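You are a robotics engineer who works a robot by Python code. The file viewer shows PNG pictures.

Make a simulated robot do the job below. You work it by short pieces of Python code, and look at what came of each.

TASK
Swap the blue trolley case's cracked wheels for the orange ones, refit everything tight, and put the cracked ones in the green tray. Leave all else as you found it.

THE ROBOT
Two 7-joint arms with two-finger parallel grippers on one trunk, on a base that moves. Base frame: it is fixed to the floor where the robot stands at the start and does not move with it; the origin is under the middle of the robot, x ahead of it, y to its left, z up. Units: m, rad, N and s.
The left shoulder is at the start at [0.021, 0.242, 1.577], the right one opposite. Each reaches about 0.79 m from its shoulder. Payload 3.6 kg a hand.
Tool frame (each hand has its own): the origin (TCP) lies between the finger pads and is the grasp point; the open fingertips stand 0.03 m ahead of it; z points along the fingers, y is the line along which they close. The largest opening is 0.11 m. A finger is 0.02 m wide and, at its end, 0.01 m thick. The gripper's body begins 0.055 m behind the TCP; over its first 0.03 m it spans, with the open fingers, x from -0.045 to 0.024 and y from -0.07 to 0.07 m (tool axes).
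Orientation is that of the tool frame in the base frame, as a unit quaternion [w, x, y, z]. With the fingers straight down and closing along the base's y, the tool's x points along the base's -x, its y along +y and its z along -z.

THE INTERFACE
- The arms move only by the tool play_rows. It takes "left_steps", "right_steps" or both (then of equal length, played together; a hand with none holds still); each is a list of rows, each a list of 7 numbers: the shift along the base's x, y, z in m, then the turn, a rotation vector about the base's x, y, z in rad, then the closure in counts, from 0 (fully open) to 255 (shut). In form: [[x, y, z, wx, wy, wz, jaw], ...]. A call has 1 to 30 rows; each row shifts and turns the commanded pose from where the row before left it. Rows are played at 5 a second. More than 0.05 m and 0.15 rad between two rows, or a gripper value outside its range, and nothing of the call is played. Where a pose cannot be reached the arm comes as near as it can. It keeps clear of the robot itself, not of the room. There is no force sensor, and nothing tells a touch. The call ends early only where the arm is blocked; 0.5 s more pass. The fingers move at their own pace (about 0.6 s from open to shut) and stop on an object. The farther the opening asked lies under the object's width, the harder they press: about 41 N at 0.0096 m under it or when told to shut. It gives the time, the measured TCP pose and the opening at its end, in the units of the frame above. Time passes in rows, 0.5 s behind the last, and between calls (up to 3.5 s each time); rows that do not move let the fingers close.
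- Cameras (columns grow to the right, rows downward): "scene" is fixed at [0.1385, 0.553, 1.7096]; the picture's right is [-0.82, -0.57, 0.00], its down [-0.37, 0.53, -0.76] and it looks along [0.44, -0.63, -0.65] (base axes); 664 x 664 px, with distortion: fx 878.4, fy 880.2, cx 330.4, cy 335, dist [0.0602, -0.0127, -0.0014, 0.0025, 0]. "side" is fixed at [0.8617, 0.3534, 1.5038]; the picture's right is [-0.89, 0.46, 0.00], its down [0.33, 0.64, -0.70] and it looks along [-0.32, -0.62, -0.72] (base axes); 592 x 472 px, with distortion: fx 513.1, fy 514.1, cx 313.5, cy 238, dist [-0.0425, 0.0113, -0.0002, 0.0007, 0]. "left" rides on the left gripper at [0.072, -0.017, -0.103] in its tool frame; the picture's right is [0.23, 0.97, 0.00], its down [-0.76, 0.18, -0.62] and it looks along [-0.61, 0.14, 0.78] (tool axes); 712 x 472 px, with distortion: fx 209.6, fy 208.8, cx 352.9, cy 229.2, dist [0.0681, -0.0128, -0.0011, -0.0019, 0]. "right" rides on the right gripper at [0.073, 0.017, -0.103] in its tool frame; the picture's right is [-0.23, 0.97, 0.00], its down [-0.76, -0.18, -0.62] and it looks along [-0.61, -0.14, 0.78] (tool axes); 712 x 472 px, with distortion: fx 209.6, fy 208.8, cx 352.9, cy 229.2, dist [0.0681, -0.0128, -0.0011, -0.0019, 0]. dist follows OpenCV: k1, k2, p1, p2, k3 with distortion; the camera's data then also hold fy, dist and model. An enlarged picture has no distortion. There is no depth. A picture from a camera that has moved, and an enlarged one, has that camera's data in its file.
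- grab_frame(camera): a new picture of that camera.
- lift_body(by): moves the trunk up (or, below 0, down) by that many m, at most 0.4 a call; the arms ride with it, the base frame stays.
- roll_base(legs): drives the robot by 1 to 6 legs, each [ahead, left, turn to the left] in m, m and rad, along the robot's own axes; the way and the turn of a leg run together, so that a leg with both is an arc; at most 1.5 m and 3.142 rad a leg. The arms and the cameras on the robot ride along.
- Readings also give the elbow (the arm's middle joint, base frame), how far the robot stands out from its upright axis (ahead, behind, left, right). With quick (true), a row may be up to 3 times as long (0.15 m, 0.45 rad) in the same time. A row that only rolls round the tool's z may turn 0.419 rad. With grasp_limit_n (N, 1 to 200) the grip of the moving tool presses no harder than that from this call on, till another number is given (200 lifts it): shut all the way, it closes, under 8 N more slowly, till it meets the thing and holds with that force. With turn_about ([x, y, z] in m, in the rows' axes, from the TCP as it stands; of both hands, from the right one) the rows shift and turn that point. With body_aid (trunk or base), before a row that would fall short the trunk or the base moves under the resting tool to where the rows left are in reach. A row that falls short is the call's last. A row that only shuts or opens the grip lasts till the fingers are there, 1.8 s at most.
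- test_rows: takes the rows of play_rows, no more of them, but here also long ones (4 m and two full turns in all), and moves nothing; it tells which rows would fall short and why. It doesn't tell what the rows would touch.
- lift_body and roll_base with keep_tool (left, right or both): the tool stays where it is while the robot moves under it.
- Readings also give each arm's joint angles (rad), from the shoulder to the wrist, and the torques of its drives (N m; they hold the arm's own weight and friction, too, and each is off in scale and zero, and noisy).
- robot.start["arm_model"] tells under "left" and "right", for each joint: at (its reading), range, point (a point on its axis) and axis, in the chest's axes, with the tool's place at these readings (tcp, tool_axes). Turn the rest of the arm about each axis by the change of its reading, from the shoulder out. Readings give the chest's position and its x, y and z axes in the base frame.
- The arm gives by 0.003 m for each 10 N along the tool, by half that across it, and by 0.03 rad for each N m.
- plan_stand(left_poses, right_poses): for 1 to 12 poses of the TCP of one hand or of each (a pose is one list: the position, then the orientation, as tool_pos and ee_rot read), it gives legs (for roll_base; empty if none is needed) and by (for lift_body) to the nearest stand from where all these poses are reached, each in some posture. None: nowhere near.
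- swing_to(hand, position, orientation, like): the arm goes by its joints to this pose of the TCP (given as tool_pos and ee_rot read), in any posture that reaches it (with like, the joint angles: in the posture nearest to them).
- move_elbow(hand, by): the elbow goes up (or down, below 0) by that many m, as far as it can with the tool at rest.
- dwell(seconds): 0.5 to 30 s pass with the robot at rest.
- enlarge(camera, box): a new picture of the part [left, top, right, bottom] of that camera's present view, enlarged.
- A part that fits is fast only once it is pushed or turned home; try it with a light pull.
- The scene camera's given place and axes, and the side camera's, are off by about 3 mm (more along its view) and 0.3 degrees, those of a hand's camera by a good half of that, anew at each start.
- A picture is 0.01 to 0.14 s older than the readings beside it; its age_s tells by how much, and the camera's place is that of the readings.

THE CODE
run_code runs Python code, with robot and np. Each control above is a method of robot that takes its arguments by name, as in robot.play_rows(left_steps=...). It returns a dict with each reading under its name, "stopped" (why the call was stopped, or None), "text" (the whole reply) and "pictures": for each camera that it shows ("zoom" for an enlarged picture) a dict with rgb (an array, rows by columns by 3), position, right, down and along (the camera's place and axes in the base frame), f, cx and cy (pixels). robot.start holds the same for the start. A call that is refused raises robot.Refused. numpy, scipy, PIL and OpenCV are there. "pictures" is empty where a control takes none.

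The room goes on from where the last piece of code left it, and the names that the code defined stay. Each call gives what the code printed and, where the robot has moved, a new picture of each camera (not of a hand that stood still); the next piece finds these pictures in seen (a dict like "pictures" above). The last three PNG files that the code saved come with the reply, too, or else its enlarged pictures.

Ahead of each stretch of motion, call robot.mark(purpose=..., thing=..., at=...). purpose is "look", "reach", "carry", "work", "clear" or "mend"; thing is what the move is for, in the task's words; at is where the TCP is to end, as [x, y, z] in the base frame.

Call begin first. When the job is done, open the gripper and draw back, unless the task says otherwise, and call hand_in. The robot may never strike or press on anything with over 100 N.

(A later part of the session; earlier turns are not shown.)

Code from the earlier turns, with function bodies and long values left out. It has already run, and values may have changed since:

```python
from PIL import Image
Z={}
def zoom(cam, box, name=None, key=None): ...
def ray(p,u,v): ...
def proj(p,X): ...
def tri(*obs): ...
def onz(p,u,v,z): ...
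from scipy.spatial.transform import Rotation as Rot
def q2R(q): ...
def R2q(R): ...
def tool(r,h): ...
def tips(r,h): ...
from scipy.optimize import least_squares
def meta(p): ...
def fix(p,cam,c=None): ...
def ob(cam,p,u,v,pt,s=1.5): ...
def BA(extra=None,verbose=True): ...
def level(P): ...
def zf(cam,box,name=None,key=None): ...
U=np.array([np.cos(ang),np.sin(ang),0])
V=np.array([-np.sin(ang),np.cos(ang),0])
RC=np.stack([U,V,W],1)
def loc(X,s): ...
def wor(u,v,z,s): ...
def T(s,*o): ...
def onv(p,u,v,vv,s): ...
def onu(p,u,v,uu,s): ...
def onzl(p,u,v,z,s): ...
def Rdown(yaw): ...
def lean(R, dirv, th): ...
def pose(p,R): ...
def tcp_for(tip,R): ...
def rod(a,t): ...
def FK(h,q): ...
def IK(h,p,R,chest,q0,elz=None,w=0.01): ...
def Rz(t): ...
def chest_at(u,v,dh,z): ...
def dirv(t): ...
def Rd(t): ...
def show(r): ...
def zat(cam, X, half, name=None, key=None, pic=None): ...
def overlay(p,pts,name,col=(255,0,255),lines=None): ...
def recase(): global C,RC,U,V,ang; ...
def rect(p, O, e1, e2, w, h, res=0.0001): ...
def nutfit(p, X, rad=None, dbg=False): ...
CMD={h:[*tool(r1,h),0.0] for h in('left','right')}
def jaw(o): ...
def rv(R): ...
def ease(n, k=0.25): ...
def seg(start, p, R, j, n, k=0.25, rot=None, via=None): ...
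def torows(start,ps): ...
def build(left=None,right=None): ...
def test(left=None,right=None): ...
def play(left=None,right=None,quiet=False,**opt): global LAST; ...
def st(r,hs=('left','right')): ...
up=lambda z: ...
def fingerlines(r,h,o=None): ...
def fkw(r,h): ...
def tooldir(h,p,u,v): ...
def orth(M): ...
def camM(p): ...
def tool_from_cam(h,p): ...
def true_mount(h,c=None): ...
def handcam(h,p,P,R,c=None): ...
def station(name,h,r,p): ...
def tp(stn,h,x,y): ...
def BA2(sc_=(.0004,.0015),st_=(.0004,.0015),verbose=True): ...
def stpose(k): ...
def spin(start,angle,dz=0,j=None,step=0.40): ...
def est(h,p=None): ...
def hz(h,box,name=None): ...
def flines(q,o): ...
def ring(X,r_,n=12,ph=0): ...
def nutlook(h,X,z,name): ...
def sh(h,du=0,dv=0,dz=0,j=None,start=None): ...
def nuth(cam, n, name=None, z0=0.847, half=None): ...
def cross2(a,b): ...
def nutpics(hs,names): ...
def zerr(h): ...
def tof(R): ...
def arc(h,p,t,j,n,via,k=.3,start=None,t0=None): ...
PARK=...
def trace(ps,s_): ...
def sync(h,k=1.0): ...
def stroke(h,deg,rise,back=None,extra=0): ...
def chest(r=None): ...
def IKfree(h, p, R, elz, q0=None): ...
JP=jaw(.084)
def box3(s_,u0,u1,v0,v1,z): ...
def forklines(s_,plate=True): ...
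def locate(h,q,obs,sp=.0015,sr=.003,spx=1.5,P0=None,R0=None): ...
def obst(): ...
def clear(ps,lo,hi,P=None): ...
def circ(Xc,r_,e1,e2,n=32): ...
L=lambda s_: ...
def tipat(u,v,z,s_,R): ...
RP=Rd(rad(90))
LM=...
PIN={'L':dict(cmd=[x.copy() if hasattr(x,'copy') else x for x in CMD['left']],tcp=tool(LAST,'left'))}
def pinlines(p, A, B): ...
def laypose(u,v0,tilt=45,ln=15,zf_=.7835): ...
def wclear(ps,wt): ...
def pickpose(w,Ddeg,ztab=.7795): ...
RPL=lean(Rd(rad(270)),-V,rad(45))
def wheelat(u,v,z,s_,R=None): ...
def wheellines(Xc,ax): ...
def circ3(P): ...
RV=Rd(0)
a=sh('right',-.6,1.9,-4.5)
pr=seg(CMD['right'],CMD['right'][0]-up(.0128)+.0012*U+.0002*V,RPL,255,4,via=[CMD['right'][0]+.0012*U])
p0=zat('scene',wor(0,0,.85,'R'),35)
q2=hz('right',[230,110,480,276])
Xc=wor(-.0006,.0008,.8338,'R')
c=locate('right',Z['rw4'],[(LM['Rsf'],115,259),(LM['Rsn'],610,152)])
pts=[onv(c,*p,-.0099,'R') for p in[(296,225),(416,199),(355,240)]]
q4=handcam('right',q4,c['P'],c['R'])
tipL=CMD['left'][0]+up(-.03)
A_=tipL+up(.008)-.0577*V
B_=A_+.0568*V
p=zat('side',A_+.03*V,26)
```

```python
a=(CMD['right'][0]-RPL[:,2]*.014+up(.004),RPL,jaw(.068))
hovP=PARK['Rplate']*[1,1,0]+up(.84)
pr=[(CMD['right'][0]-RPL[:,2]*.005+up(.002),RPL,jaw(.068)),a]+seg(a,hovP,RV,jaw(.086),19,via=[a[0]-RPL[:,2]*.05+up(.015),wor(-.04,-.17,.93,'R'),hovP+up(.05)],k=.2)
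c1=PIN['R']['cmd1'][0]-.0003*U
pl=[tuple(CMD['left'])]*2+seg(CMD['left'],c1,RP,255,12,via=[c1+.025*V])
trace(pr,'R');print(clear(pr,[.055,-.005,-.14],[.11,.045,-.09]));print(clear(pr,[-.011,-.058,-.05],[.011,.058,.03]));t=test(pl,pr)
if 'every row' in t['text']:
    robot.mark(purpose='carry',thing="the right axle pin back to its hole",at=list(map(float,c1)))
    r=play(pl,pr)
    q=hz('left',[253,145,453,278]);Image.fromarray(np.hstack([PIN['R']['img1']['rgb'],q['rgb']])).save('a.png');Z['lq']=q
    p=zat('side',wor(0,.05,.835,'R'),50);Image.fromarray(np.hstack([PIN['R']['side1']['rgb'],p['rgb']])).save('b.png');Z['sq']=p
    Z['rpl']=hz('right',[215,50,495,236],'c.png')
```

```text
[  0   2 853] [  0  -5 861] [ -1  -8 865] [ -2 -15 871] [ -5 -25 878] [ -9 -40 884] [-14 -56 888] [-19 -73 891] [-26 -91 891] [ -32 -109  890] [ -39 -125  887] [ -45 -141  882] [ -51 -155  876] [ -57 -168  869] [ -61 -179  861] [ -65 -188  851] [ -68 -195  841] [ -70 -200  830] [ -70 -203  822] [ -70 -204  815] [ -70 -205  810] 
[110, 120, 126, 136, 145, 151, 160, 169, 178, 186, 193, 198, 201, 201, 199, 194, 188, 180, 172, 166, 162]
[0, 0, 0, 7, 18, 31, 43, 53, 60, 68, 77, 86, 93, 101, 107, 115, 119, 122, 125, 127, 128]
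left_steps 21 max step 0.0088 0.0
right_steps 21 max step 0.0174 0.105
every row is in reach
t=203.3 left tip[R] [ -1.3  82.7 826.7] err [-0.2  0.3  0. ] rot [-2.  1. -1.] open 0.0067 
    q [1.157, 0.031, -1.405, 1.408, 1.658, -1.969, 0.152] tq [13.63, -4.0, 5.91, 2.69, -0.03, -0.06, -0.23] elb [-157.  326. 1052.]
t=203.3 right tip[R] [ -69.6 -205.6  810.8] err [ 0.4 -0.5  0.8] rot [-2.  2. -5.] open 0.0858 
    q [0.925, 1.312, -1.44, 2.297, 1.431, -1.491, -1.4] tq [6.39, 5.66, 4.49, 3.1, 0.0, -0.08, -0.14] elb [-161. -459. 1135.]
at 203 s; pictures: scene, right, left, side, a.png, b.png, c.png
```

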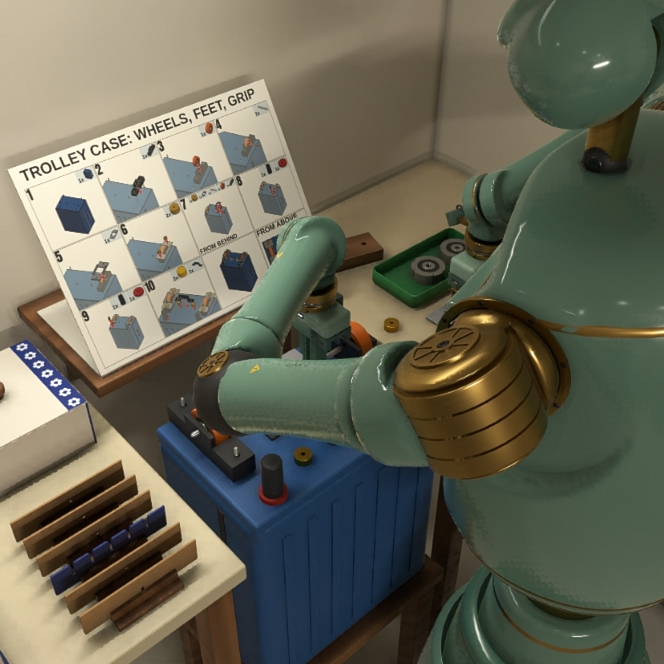

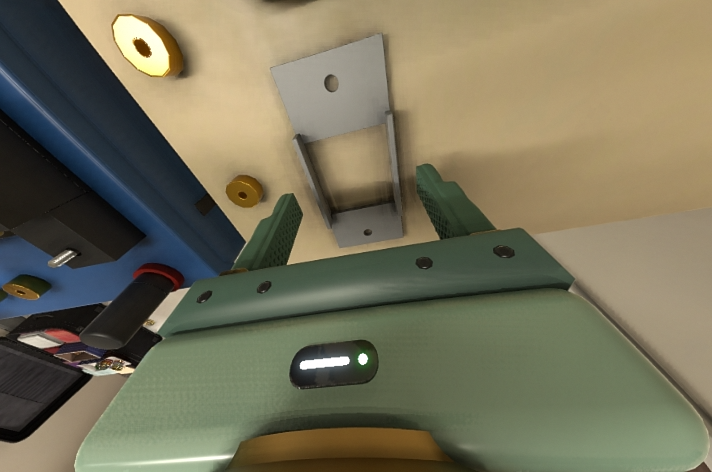

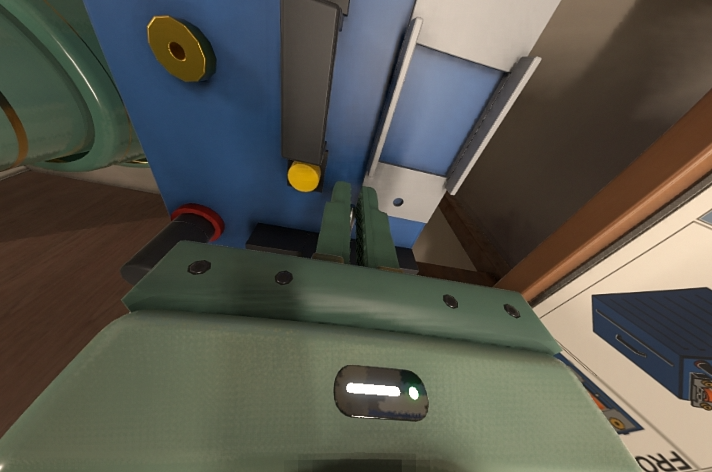

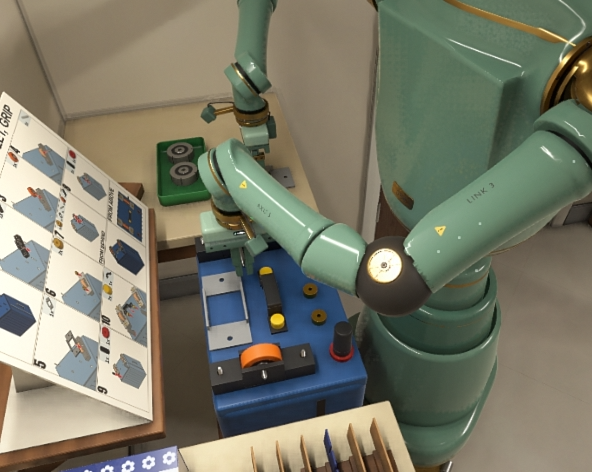

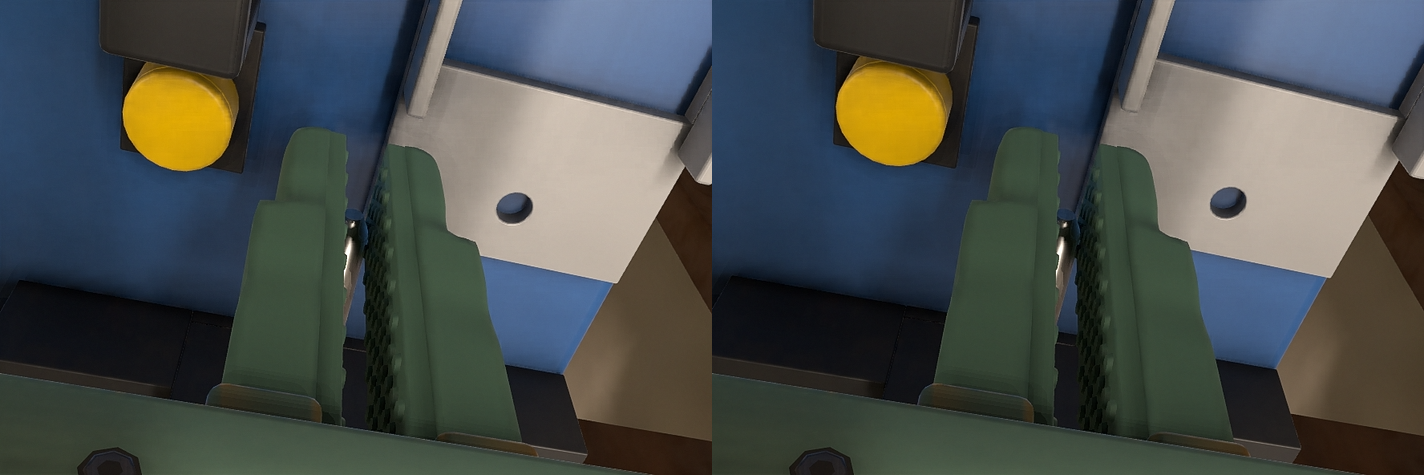

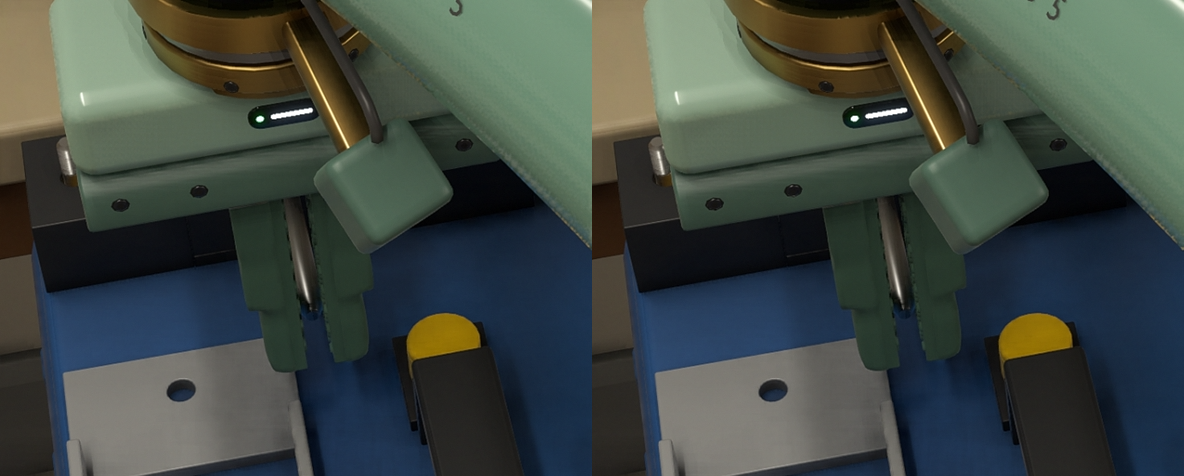

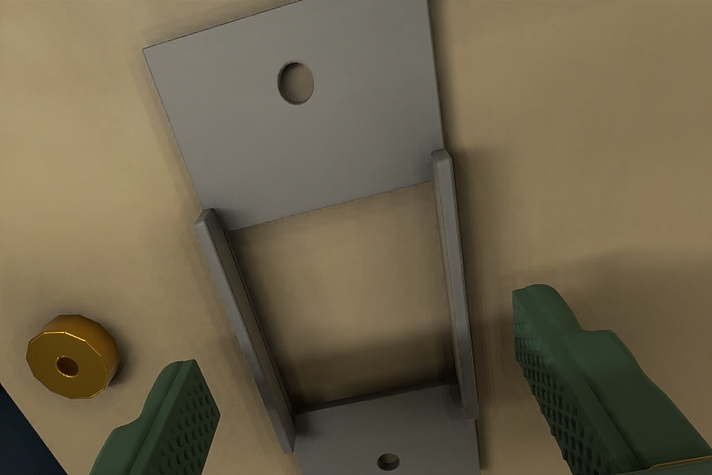

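```python
robot.mark(purpose='work',thing="push the right axle pin through fork and wheel",at=list(map(float,PIN['R']['cmd'][0])))
r=play(seg(CMD['left'],CMD['left'][0]-.024*V,RP,255,8))
p=zat('side',wor(0,.035,.835,'R'),45,'a.png');q=hz('left',[253,145,453,278],'b.png');p=zat('scene',wor(0,.0,.845,'R'),40,'c.png')
```

```text
t=205.3 left tip[R] [ -1.3  59.6 825.9] err [-0.3  1.1 -0.8] rot [-0. -0. -1.] open 0.0067 
    q [1.157, -0.038, -1.415, 1.349, 1.646, -1.96, 0.162] tq [13.18, -4.36, 5.94, 3.12, 0.03, 0.08, -0.25] elb [-158.  302. 1050.]
at 205 s; pictures: scene, left, side, a.png, b.png, c.png
```

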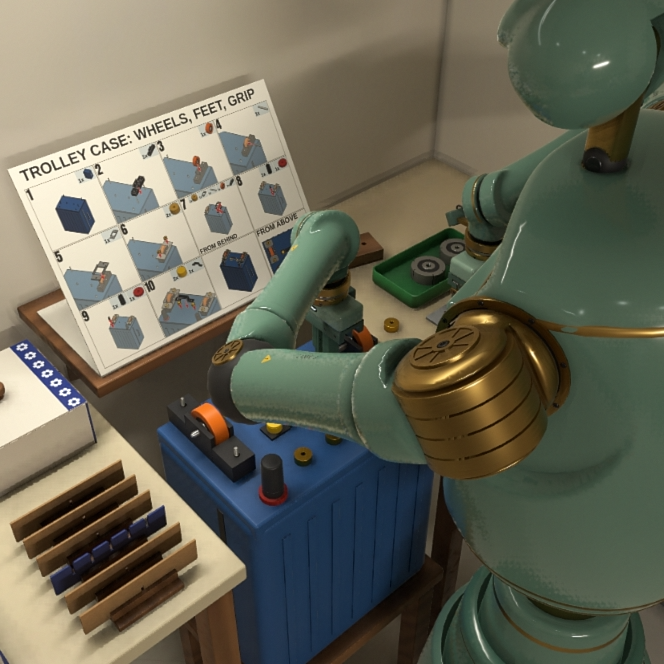

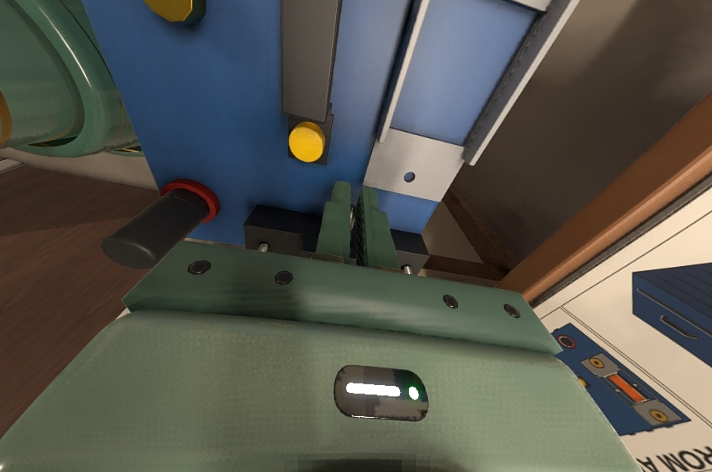

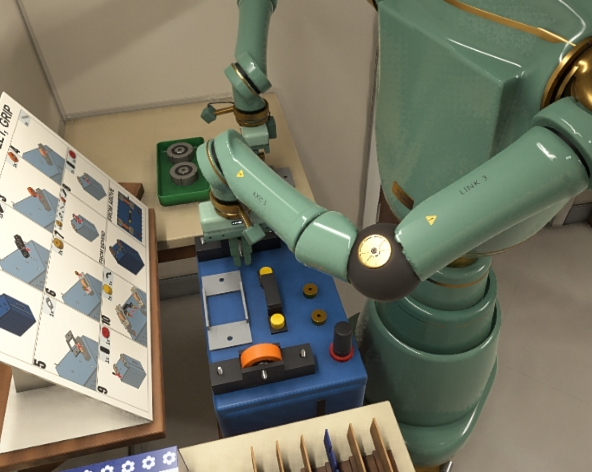

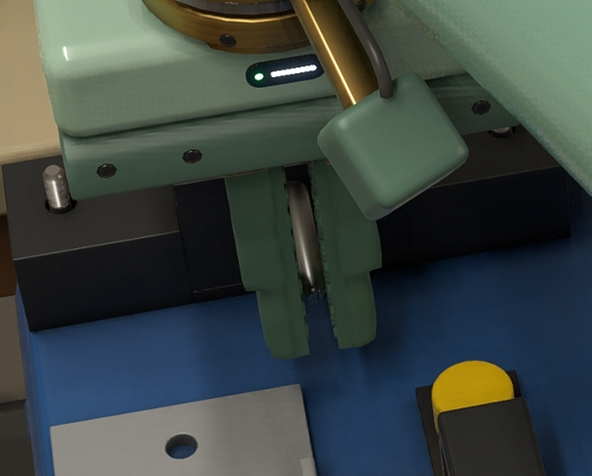

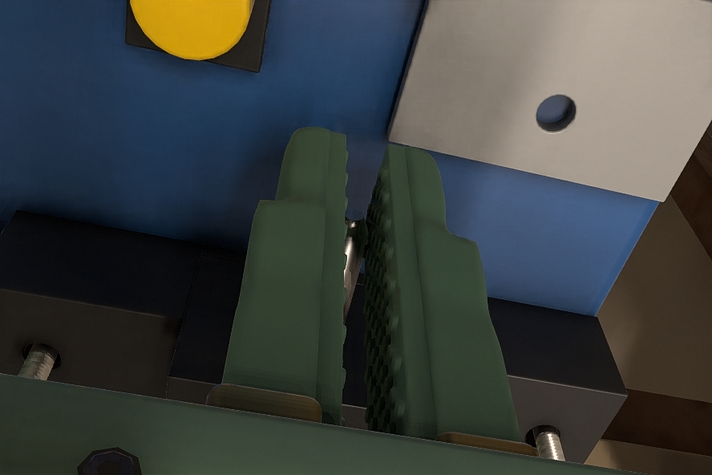

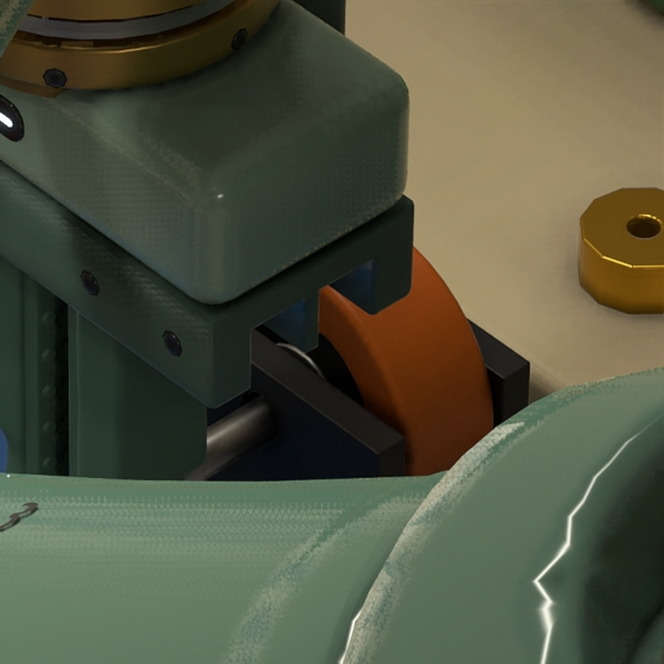

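```python
r=play(seg(CMD['left'],PIN['R']['cmd'][0]+.0005*U+.0006*V,RP,255,8))
q=hz('left',[253,145,453,278]);Image.fromarray(np.hstack([PIN['R']['img0']['rgb'],q['rgb']])).save('a.png')
p=zat('side',wor(0,.03,.835,'R'),45);Image.fromarray(np.hstack([PIN['R']['side0']['rgb'],p['rgb']])).save('b.png');Z['sd']=p
p=zat('scene',wor(0,.0,.845,'R'),40,'c.png')
```

```text
t=207.3 left tip[R] [ -0.3  28.1 827. ] err [-0.1 -2.   0.3] rot [-0. -0. -1.] open 0.0067 
    q [1.161, -0.127, -1.424, 1.264, 1.634, -1.951, 0.166] tq [13.01, -5.31, 5.66, 2.77, -0.09, 0.04, -0.21] elb [-153.  275. 1055.]
at 207 s; pictures: scene, left, side, a.png, b.png, c.png
```

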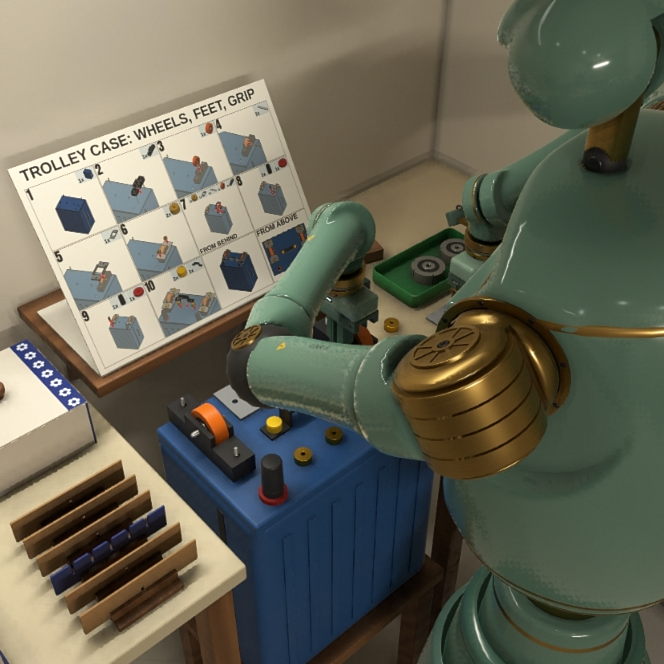

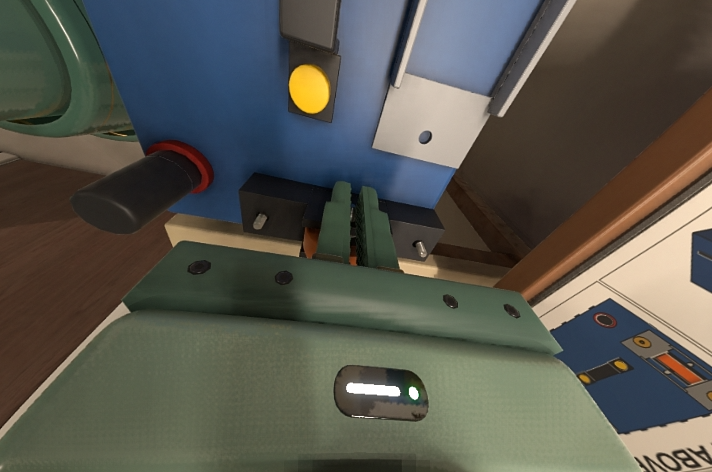

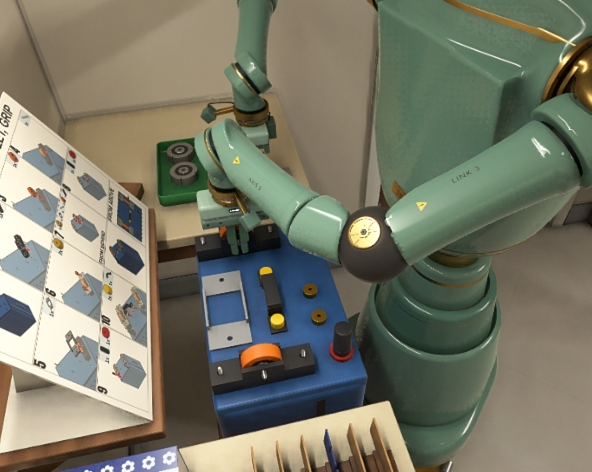

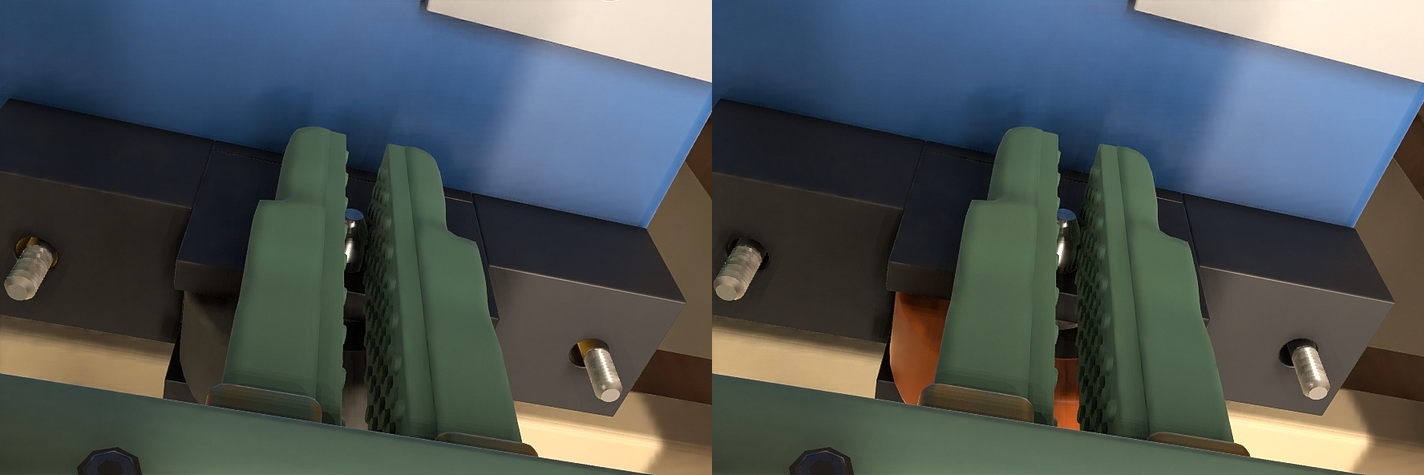

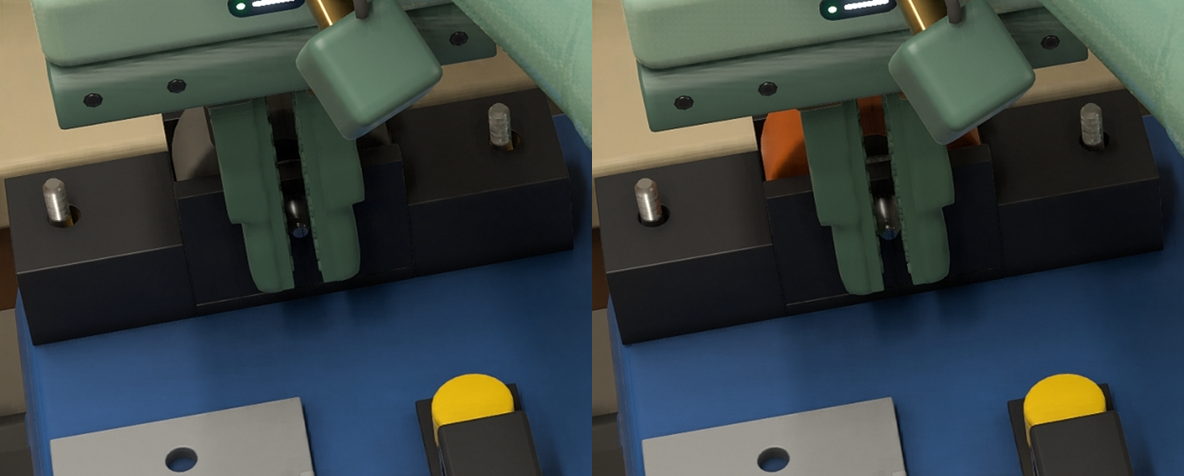

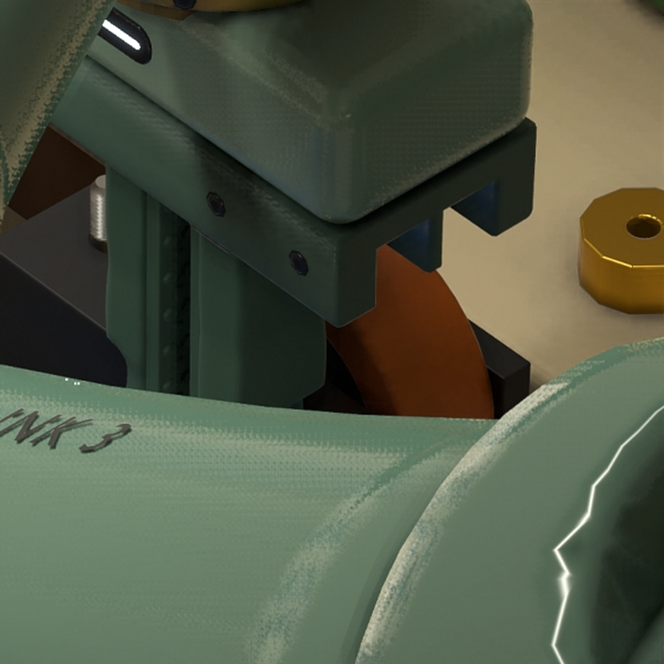

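```python
q=Z['rpl'];h1=onz(q,295,82,.7807);h2=onz(q,388,461,.7807);print('R plate',loc(h1,'R')*1000,loc(h2,'R')*1000,np.linalg.norm(h1-h2),'tool',loc(q['P'],'R')*1000)
p=zat('side',PARK['Lplate'],52,'a.png','plL');overlay(p,[PARK['Lplate']+up(.004)+s_*.062*V for s_ in(-1,1)],'a.png',lines=[box3('L',.008,.076,-.212,-.058,.802)])
```

```text
R plate [  -7.3613 -204.29    780.7   ] [-133.0943 -203.9499  780.7   ] 0.12573343821592967 tool [ -69.7676 -205.0528  840.7962]
at 207 s; pictures: a.png
```

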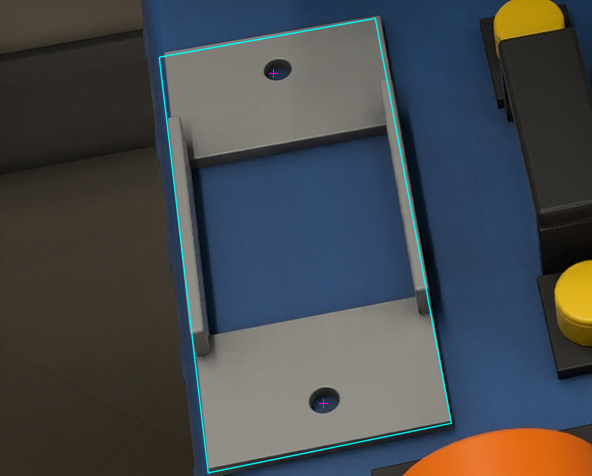

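```python
p=Z['plL'];h1=onz(p,277,69,.802);h2=onz(p,324,399,.802);cL=(h1+h2)/2*[1,1,0];print(loc(cL,'L')*1000,np.linalg.norm(h1-h2),tof(np.stack([h2-h1]*3,1)))
a=sh('left',j=jaw(.016));a2=sh('left',dv=4,dz=11,start=a)
gL=cL+up(.8300)+.0004*U
pl=[a,a2]+seg(a2,gL+up(.022),RP,JP,11,k=.3,via=[a2[0]+up(.025)+.015*V,gL+up(.06)-.03*V,gL+up(.05)])
pl+=seg(pl[-1],gL,RP,JP,4)
gR=wor(-.0693,-.2044,.8105,'R')
pr=seg(CMD['right'],gR,RV,JP,6)
trace(pl,'R');print([round(110*(1-j/255)) for p,R,j in pl])
print([clear([x],[-.011,-.055*(1-x[2]/255)-.015,-.02],[.011,.055*(1-x[2]/255)+.015,.03])[0] for x in pl]);t=test(pl,pr)
if 'every row' in t['text']:
    robot.mark(purpose='reach',thing="the keeper plates",at=list(map(float,gL)))
    r=play(pl,pr)
    q=hz('left',[215,60,495,266],'a.png');Z['l1']=q;q=hz('right',[215,60,495,266],'b.png');Z['r1']=q
    Z['fRs2']=zat('scene',wor(0,0,.835,'R'),50,'c.png')
```

```text
[  41.1273 -136.2774    0.    ] 0.1240906825270359 89.49517797014653
[  0  30 827] [  0  34 838] [  0  37 842] [  3  44 847] [  8  55 852] [ 16  71 855] [ 25  87 855] [ 32 103 853] [ 37 116 848] [ 40 126 841] [ 41 132 834] [ 42 134 827] [ 42 134 822] [ 42 134 818] [ 42 134 811] [ 42 134 804] [ 42 134 800] 
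[16, 16, 19, 24, 30, 38, 46, 54, 62, 70, 76, 81, 84, 84, 84, 84, 84]
[0, 0, 3, 9, 20, 31, 27, 27, 24, 19, 14, 12, 10, 10, 10, 10, 10]
left_steps 17 max step 0.0184 0.0
right_steps 17 max step 0.0058 0.0
every row is in reach
t=211.7 left tip[R] [ 41.8 134.3 799.1] err [ 0.3  0.  -0.9] rot [ 2.  6. -4.] open 0.0836 
    q [1.136, 0.065, -1.344, 1.218, 1.581, -1.866, -0.122] tq [12.23, -1.96, 4.37, 1.68, -0.14, -0.25, -0.34] elb [-163.  337. 1046.]
t=211.7 right tip[R] [ -69.3 -204.   781.8] err [0.  0.6 1.3] rot [-6. -1. -5.] open 0.0846 
    q [0.873, 1.264, -1.461, 2.225, 1.346, -1.433, -1.415] tq [6.82, 5.98, 4.78, 3.06, 0.03, -0.12, -0.15] elb [-160. -449. 1120.]
at 212 s; pictures: scene, right, left, side, a.png, b.png, c.png
```

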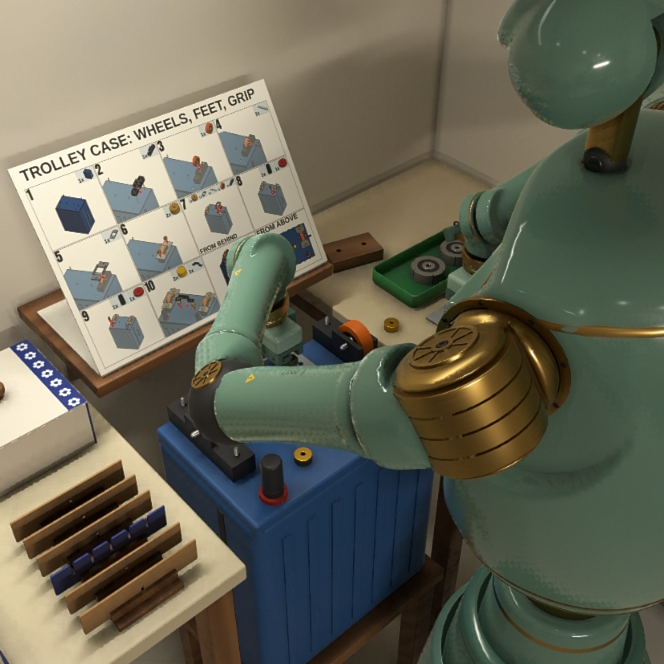

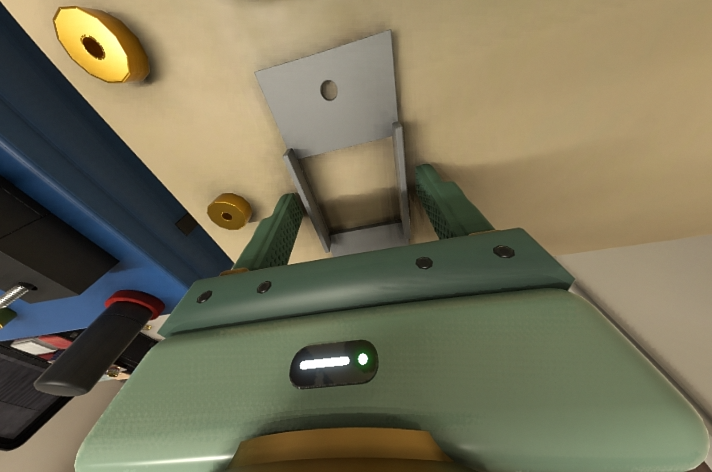

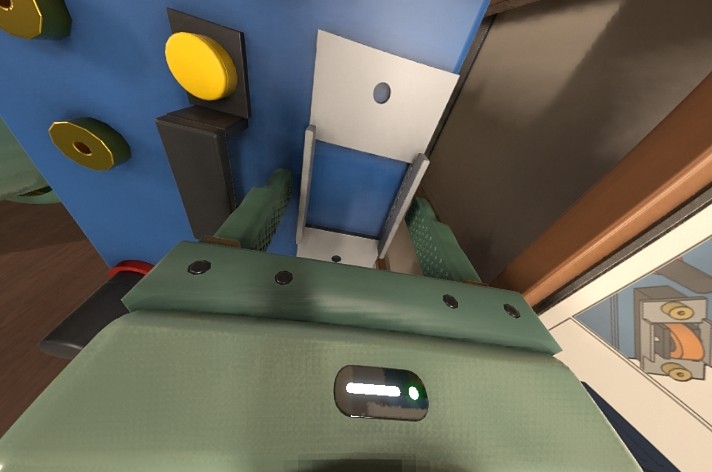

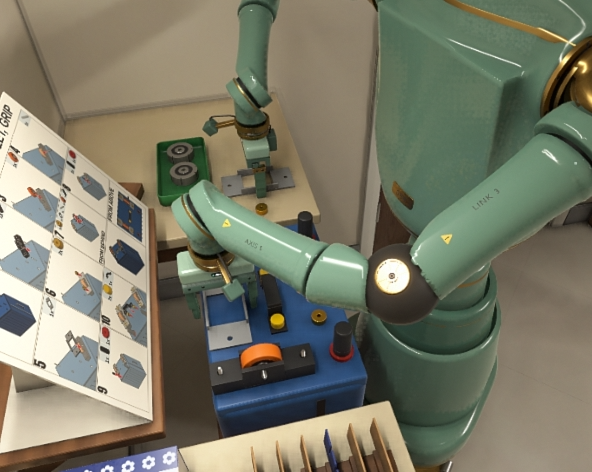

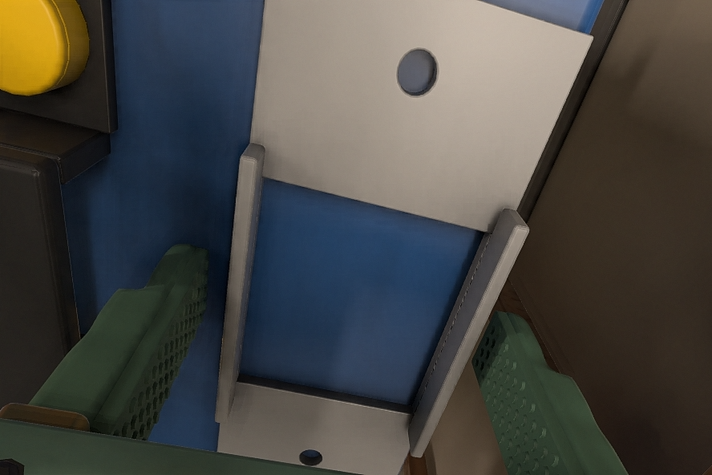

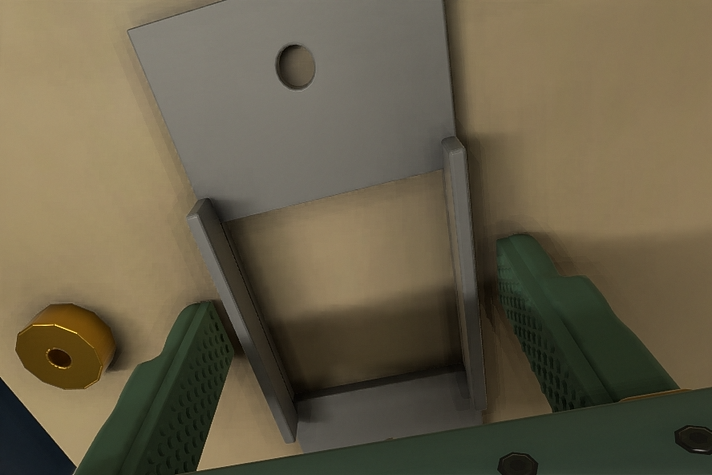

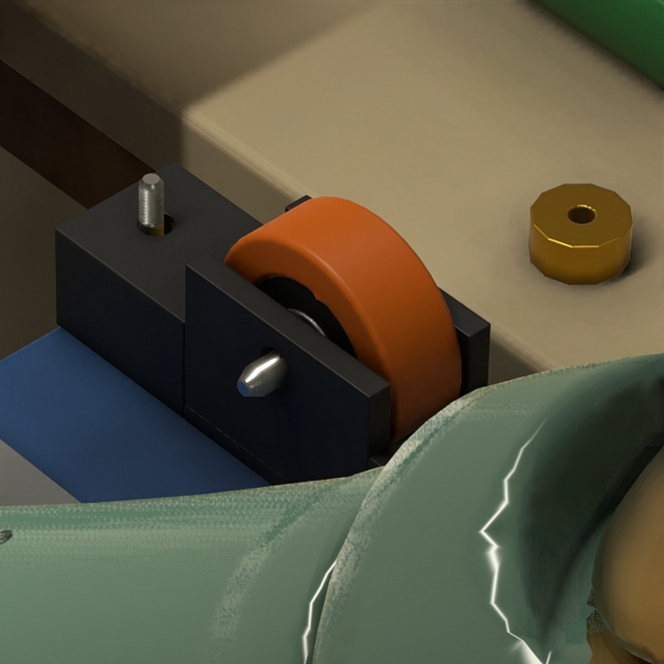

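```python
TT={'left':90.,'right':360.}
a=sh('left',j=255);b=sh('right',j=255)
a2=sh('left',dz=14,start=a);b2=sh('right',dz=14,start=b)
hL=wor(0,.0003,.8825,'L');hR=wor(0,.0003,.8825,'R')
pl=[a,sh('left',dz=5,start=a),a2]+arc('left',hL+up(.016),180,255,18,[a2[0]+up(.04),a2[0]+up(.075),a2[0]+up(.09),wor(.02,-.07,.935,'L'),hL+up(.045)],start=a2,k=.2)
pr=[b,sh('right',dz=5,start=b),b2]+arc('right',hR+up(.016),360,255,18,[b2[0]+up(.05),b2[0]+up(.10),wor(-.02,-.12,.94,'R'),hR+up(.045)],start=b2)
pl+=seg(pl[-1],hL,pl[-1][1],255,3);pr+=seg(pr[-1],hR,pr[-1][1],255,3)
trace(pl,'L');print([round(tof(R)) for p,R,j in pl]);trace(pr,'R')
print(clear(pl,[-.077,-.05,.01],[.077,.05,.032]));print(clear(pr,[-.077,-.05,.01],[.077,.05,.032]));t=test(pl,pr)
```

```text
[  42 -136  800] [  42 -136  805] [  42 -136  814] [  42 -136  820] [  42 -136  829] [  41 -136  840] [  41 -135  853] [  41 -134  864] [  40 -130  874] [  38 -125  882] [  35 -117  889] [  32 -106  893] [ 28 -92 896] [ 23 -76 897] [ 18 -59 897] [ 12 -42 895] [  7 -25 890] [  3 -11 885] [  1  -4 878] [  0   0 873] [  0   0 868] [  0   0 864] [  0   0 857] [  0   0 852] 
[90, 90, 90, 92, 96, 100, 106, 112, 118, 123, 129, 135, 141, 147, 152, 158, 164, 170, 174, 178, 180, 180, 180, 180]
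[ -69 -204  780] [ -69 -204  786] [ -69 -204  794] [ -69 -204  801] [ -69 -204  810] [ -69 -204  820] [ -68 -202  833] [ -65 -197  846] [ -61 -189  860] [ -56 -176  872] [ -49 -160  881] [ -41 -140  888] [ -32 -117  893] [-24 -92 895] [-16 -66 894] [-10 -42 891] [ -5 -24 887] [ -2 -11 882] [ -1  -4 877] [  0   0 872] [  0   0 868] [  0   0 864] [  0   0 857] [  0   0 852] 
[20, 18, 17, 16, 13, 12, 19, 14, 12, 15, 21, 26, 29, 30, 30, 28, 23, 18, 11, 6, 1, 0, 0, 0]
[131, 129, 127, 126, 125, 124, 122, 118, 111, 101, 90, 76, 61, 41, 28, 24, 20, 15, 10, 5, 1, 0, 0, 0]
left_steps 24 max step 0.0186 0.101
right_steps 24 max step 0.0265 0.0
every row is in reach
at 212 s; pictures: scene, side
```

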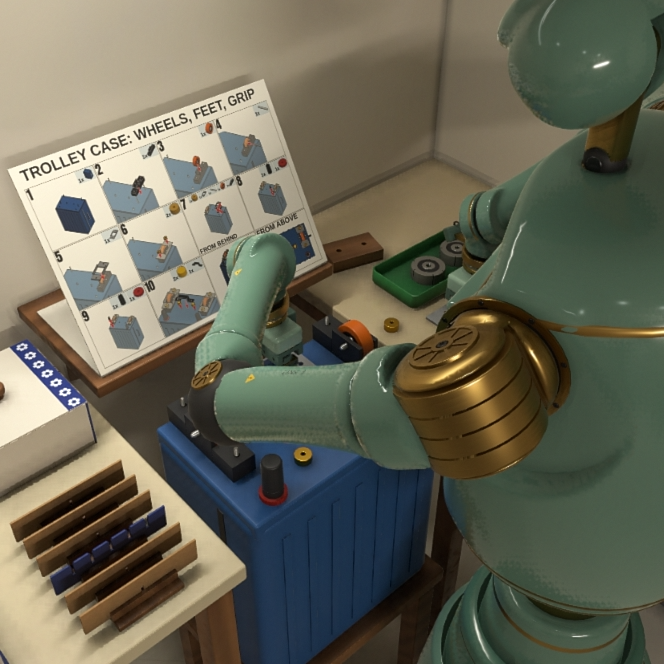

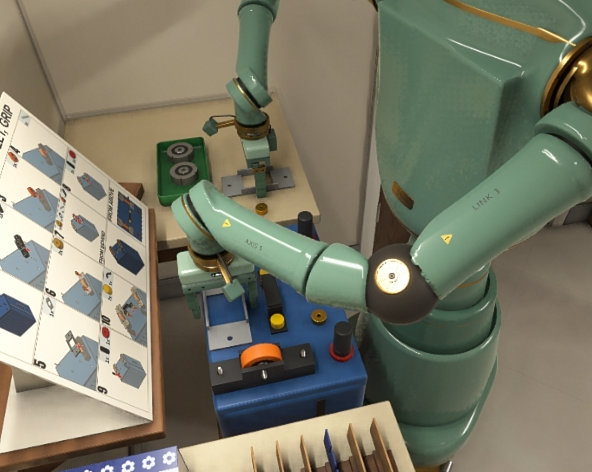

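```python
robot.mark(purpose='carry',thing="the keeper plates onto their studs",at=list(map(float,wor(0,0,.859,'L'))))
r=play(pl,pr);TT={'left':180.,'right':360.}
Z['l2']=hz('left',[215,60,495,266]);Z['r2']=hz('right',[215,60,495,266])
Image.fromarray(np.vstack([np.hstack([Z['leftpl2']['rgb'],Z['l2']['rgb']]),np.hstack([Z['rightpl2']['rgb'],Z['r2']['rgb']])])).save('a.png')
Z['s2']=zat('side',wor(0,0,.85,'L'),60,'b.png');Z['s3']=zat('scene',wor(0,0,.85,'R'),60,'c.png')
```

```text
t=217.2 left tip[L] [  0.5  -0.9 850.6] err [ 0.6 -1.2 -1.9] rot [-0.  2. -3.] open 0.0668 
    q [1.246, 0.532, -1.388, 1.66, 1.787, -1.885, 1.452] tq [13.93, -0.59, 6.82, 1.56, 0.06, -0.03, -0.26] elb [-210.  468. 1091.]
t=217.2 right tip[R] [  0.8   0.4 853.1] err [0.8 0.1 0.6] rot [ 0. -2. -3.] open 0.0669 
    q [1.241, 0.625, -1.466, 1.936, 1.763, -1.876, -1.0] tq [12.94, 1.43, 5.98, 3.04, -0.02, -0.17, -0.17] elb [ -36. -287. 1089.]
at 217 s; pictures: scene, right, left, side, a.png, b.png, c.png
```

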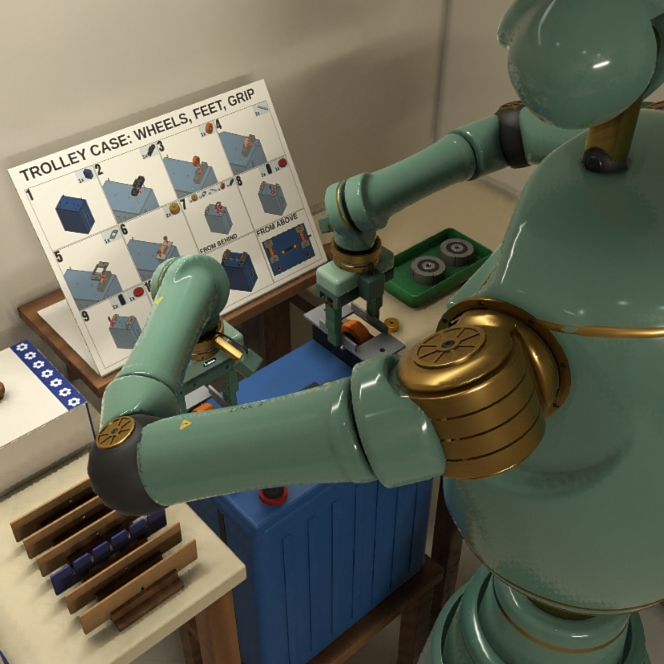

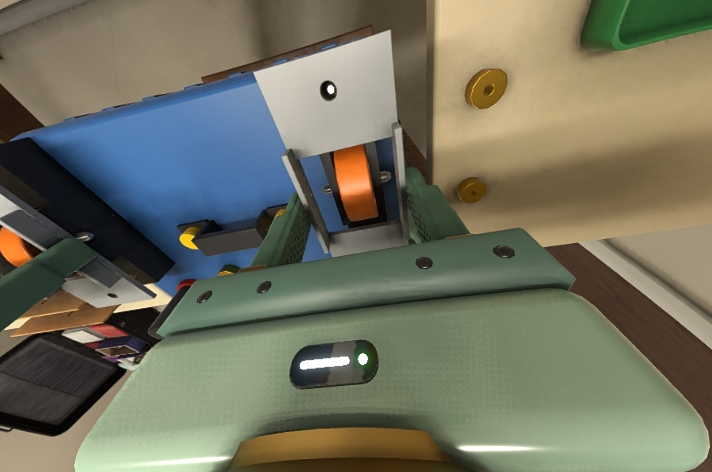

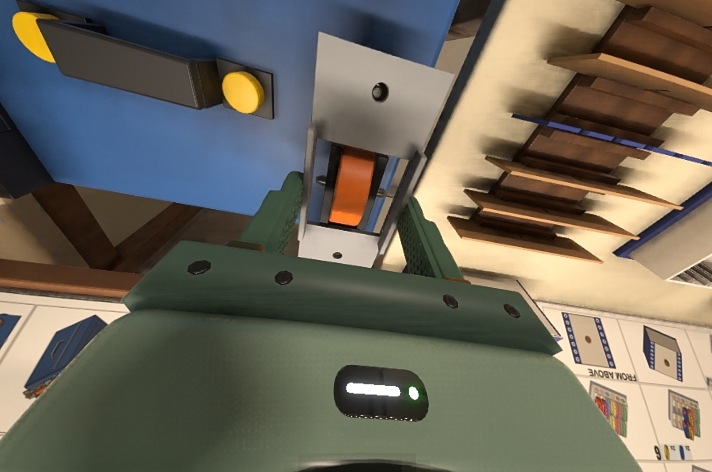

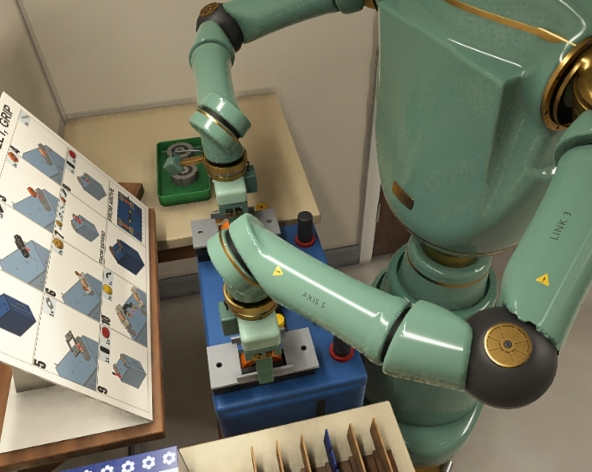

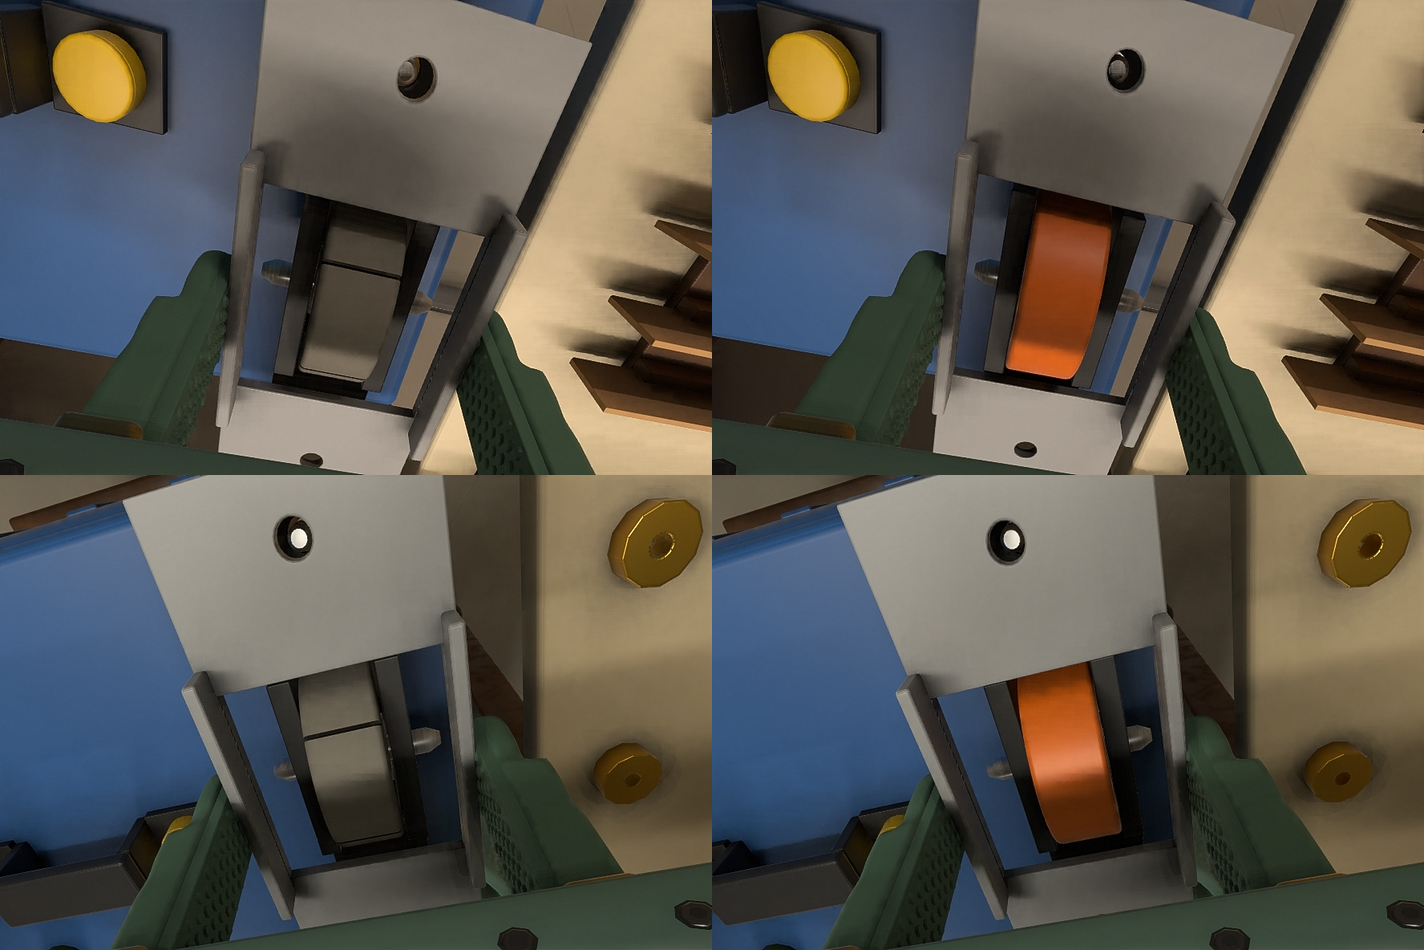

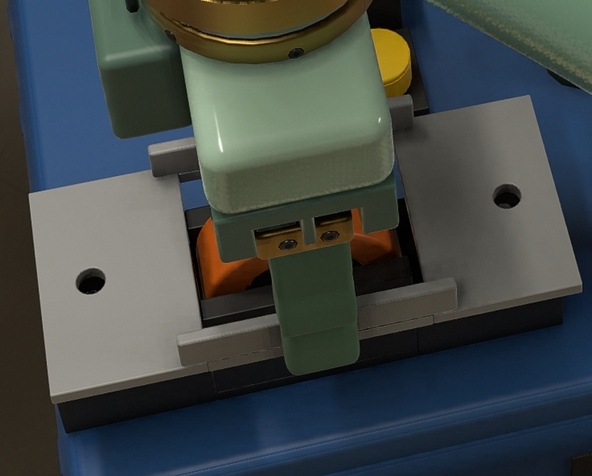

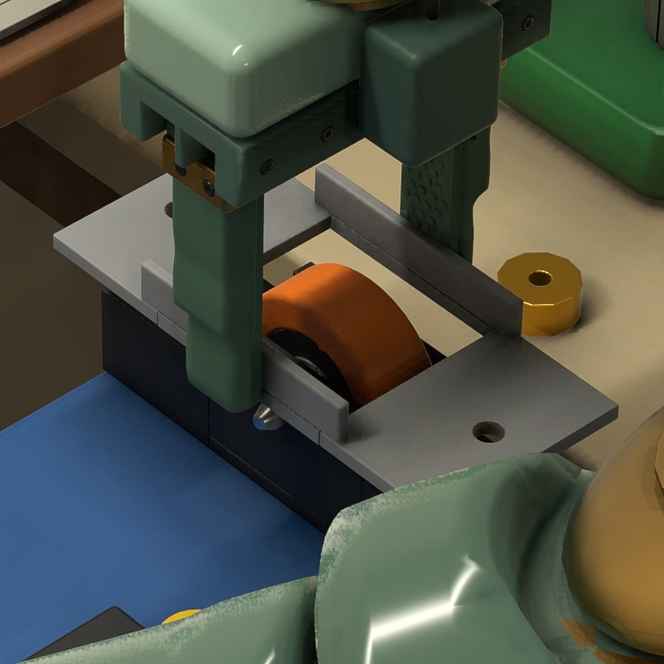

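```python
def platefit(obs,s_,z0=.852):
    def X(x,pt): return wor(*x[:2],z0+x[2],s_)+Rot.from_rotvec(RC@x[3:]).as_matrix()@(RC@(np.array(pt)*1e-3))
    def f(x): return np.concatenate([proj(c,X(x,pt))[0]-[u,v] for c,pt,u,v in obs]+[x[3:]/.1])
    s=least_squares(f,np.zeros(6),x_scale=1e-3);print('u,v',(s.x[:2]*1000).round(2),'top z',round((z0+s.x[2])*1000,2),'rot mrad',(s.x[3:]*1000).round(1),'res',s.fun[:-3].round(1));return s.x
s2=Z['s2'];l2=Z['l2']
so=[(s2,(62.1,0,0),90,281),(s2,(-62.1,0,0),507,197),(s2,(77,-34,0),29,193),(s2,(-77,-34,0),530,96),(s2,(-77,34,0),581,288),(s2,(77,34,0),51,398)]
lo=[(l2,(-62.1,0,0),413,70),(l2,(62.1,0,0),313,449),(l2,(-77,34,0),581,35)]
platefit(so,'L');c=locate('left',l2,[(LM['Lsn'],408,70)]);lo=[(c,*o[1:]) for o in lo];xL=platefit(so+lo,'L')
print('tips',loc(c['P']+.03*c['R'][:,2],'L')*1000)
l0=Z['leftpl2'];platefit([(l0,(-62.1,0,0),417,78),(l0,(62.1,0,0),311,460),(l0,(-77,34,0),591,43)],'L');print(loc(l0['P']+.03*l0['R'][:,2],'L')*1000)
s3=Z['s3'];r2=Z['r2'];c=locate('right',r2,[(LM['Rsf'],300,65)])
xR=platefit([(s3,(-62.1,0,0),488,431),(s3,(77,34,0),54,236),(s3,(-77,-34,0),618,406),(c,(62.1,0,0),294,66),(c,(77,34,0),127,30)],'R')
print([(k,(loc(LM[k],k[0])*1000).round(1)) for k in('Lsf','Lsn','Rsf','Rsn')])
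```

```text
u,v [-0.98  0.33] top z 849.27 rot mrad [-14.1  -0.8  -9.5] res [ 0.8  0.6 -0.5  1.2 -0.  -0.4 -0.2 -0.6  0.5 -0.6 -0.6 -0.3]
left vs est [-1.1  0.3 -0. ] [ 0.1  0.2 -0.1] vs CMD [-0.9 -0.3 -1.4] [-0.8  2.8 -3.8] res [ 0.1 -0.2]
u,v [-0.94  0.09] top z 848.96 rot mrad [-15.7  -7.5  -6.1] res [ 0.6  0.4 -0.9  1.3 -0.6 -0.7 -1.  -0.4  0.3 -0.6 -0.4 -0.6  0.7  0.3  0.1 -0.9  0.2 -0.9]
tips [ -1.0338  -0.034  851.1168]
u,v [1.17 0.61] top z 854.08 rot mrad [ 15.3 -13.8 -11.2] res [ 0.   0.1 -0.  -0.  -0.  -0.1]
[  0.2039   0.3532 851.2169]
right vs est [ 0.3  0.1 -0. ] [ 0.  -0.1  0. ] vs CMD [ 1.4 -0.   0.2] [ 1.1 -3.  -2.2] res [-0.  -0.1]
u,v [0.8  0.75] top z 854.89 rot mrad [32.  17.7 -8.6] res [ 0.   0.1 -1.   0.7  0.8  0.   1.8  1.1 -1.4 -1.1]
[('Lsf', array([ 61.9,   0.3, 841.7])), ('Lsn', array([-62.4,  -0.1, 842.3])), ('Rsf', array([ 62.2,   0.4, 842.1])), ('Rsn', array([-61.9,   0.5, 842.5]))]
at 217 s; pictures: none, as the robot has not moved
```

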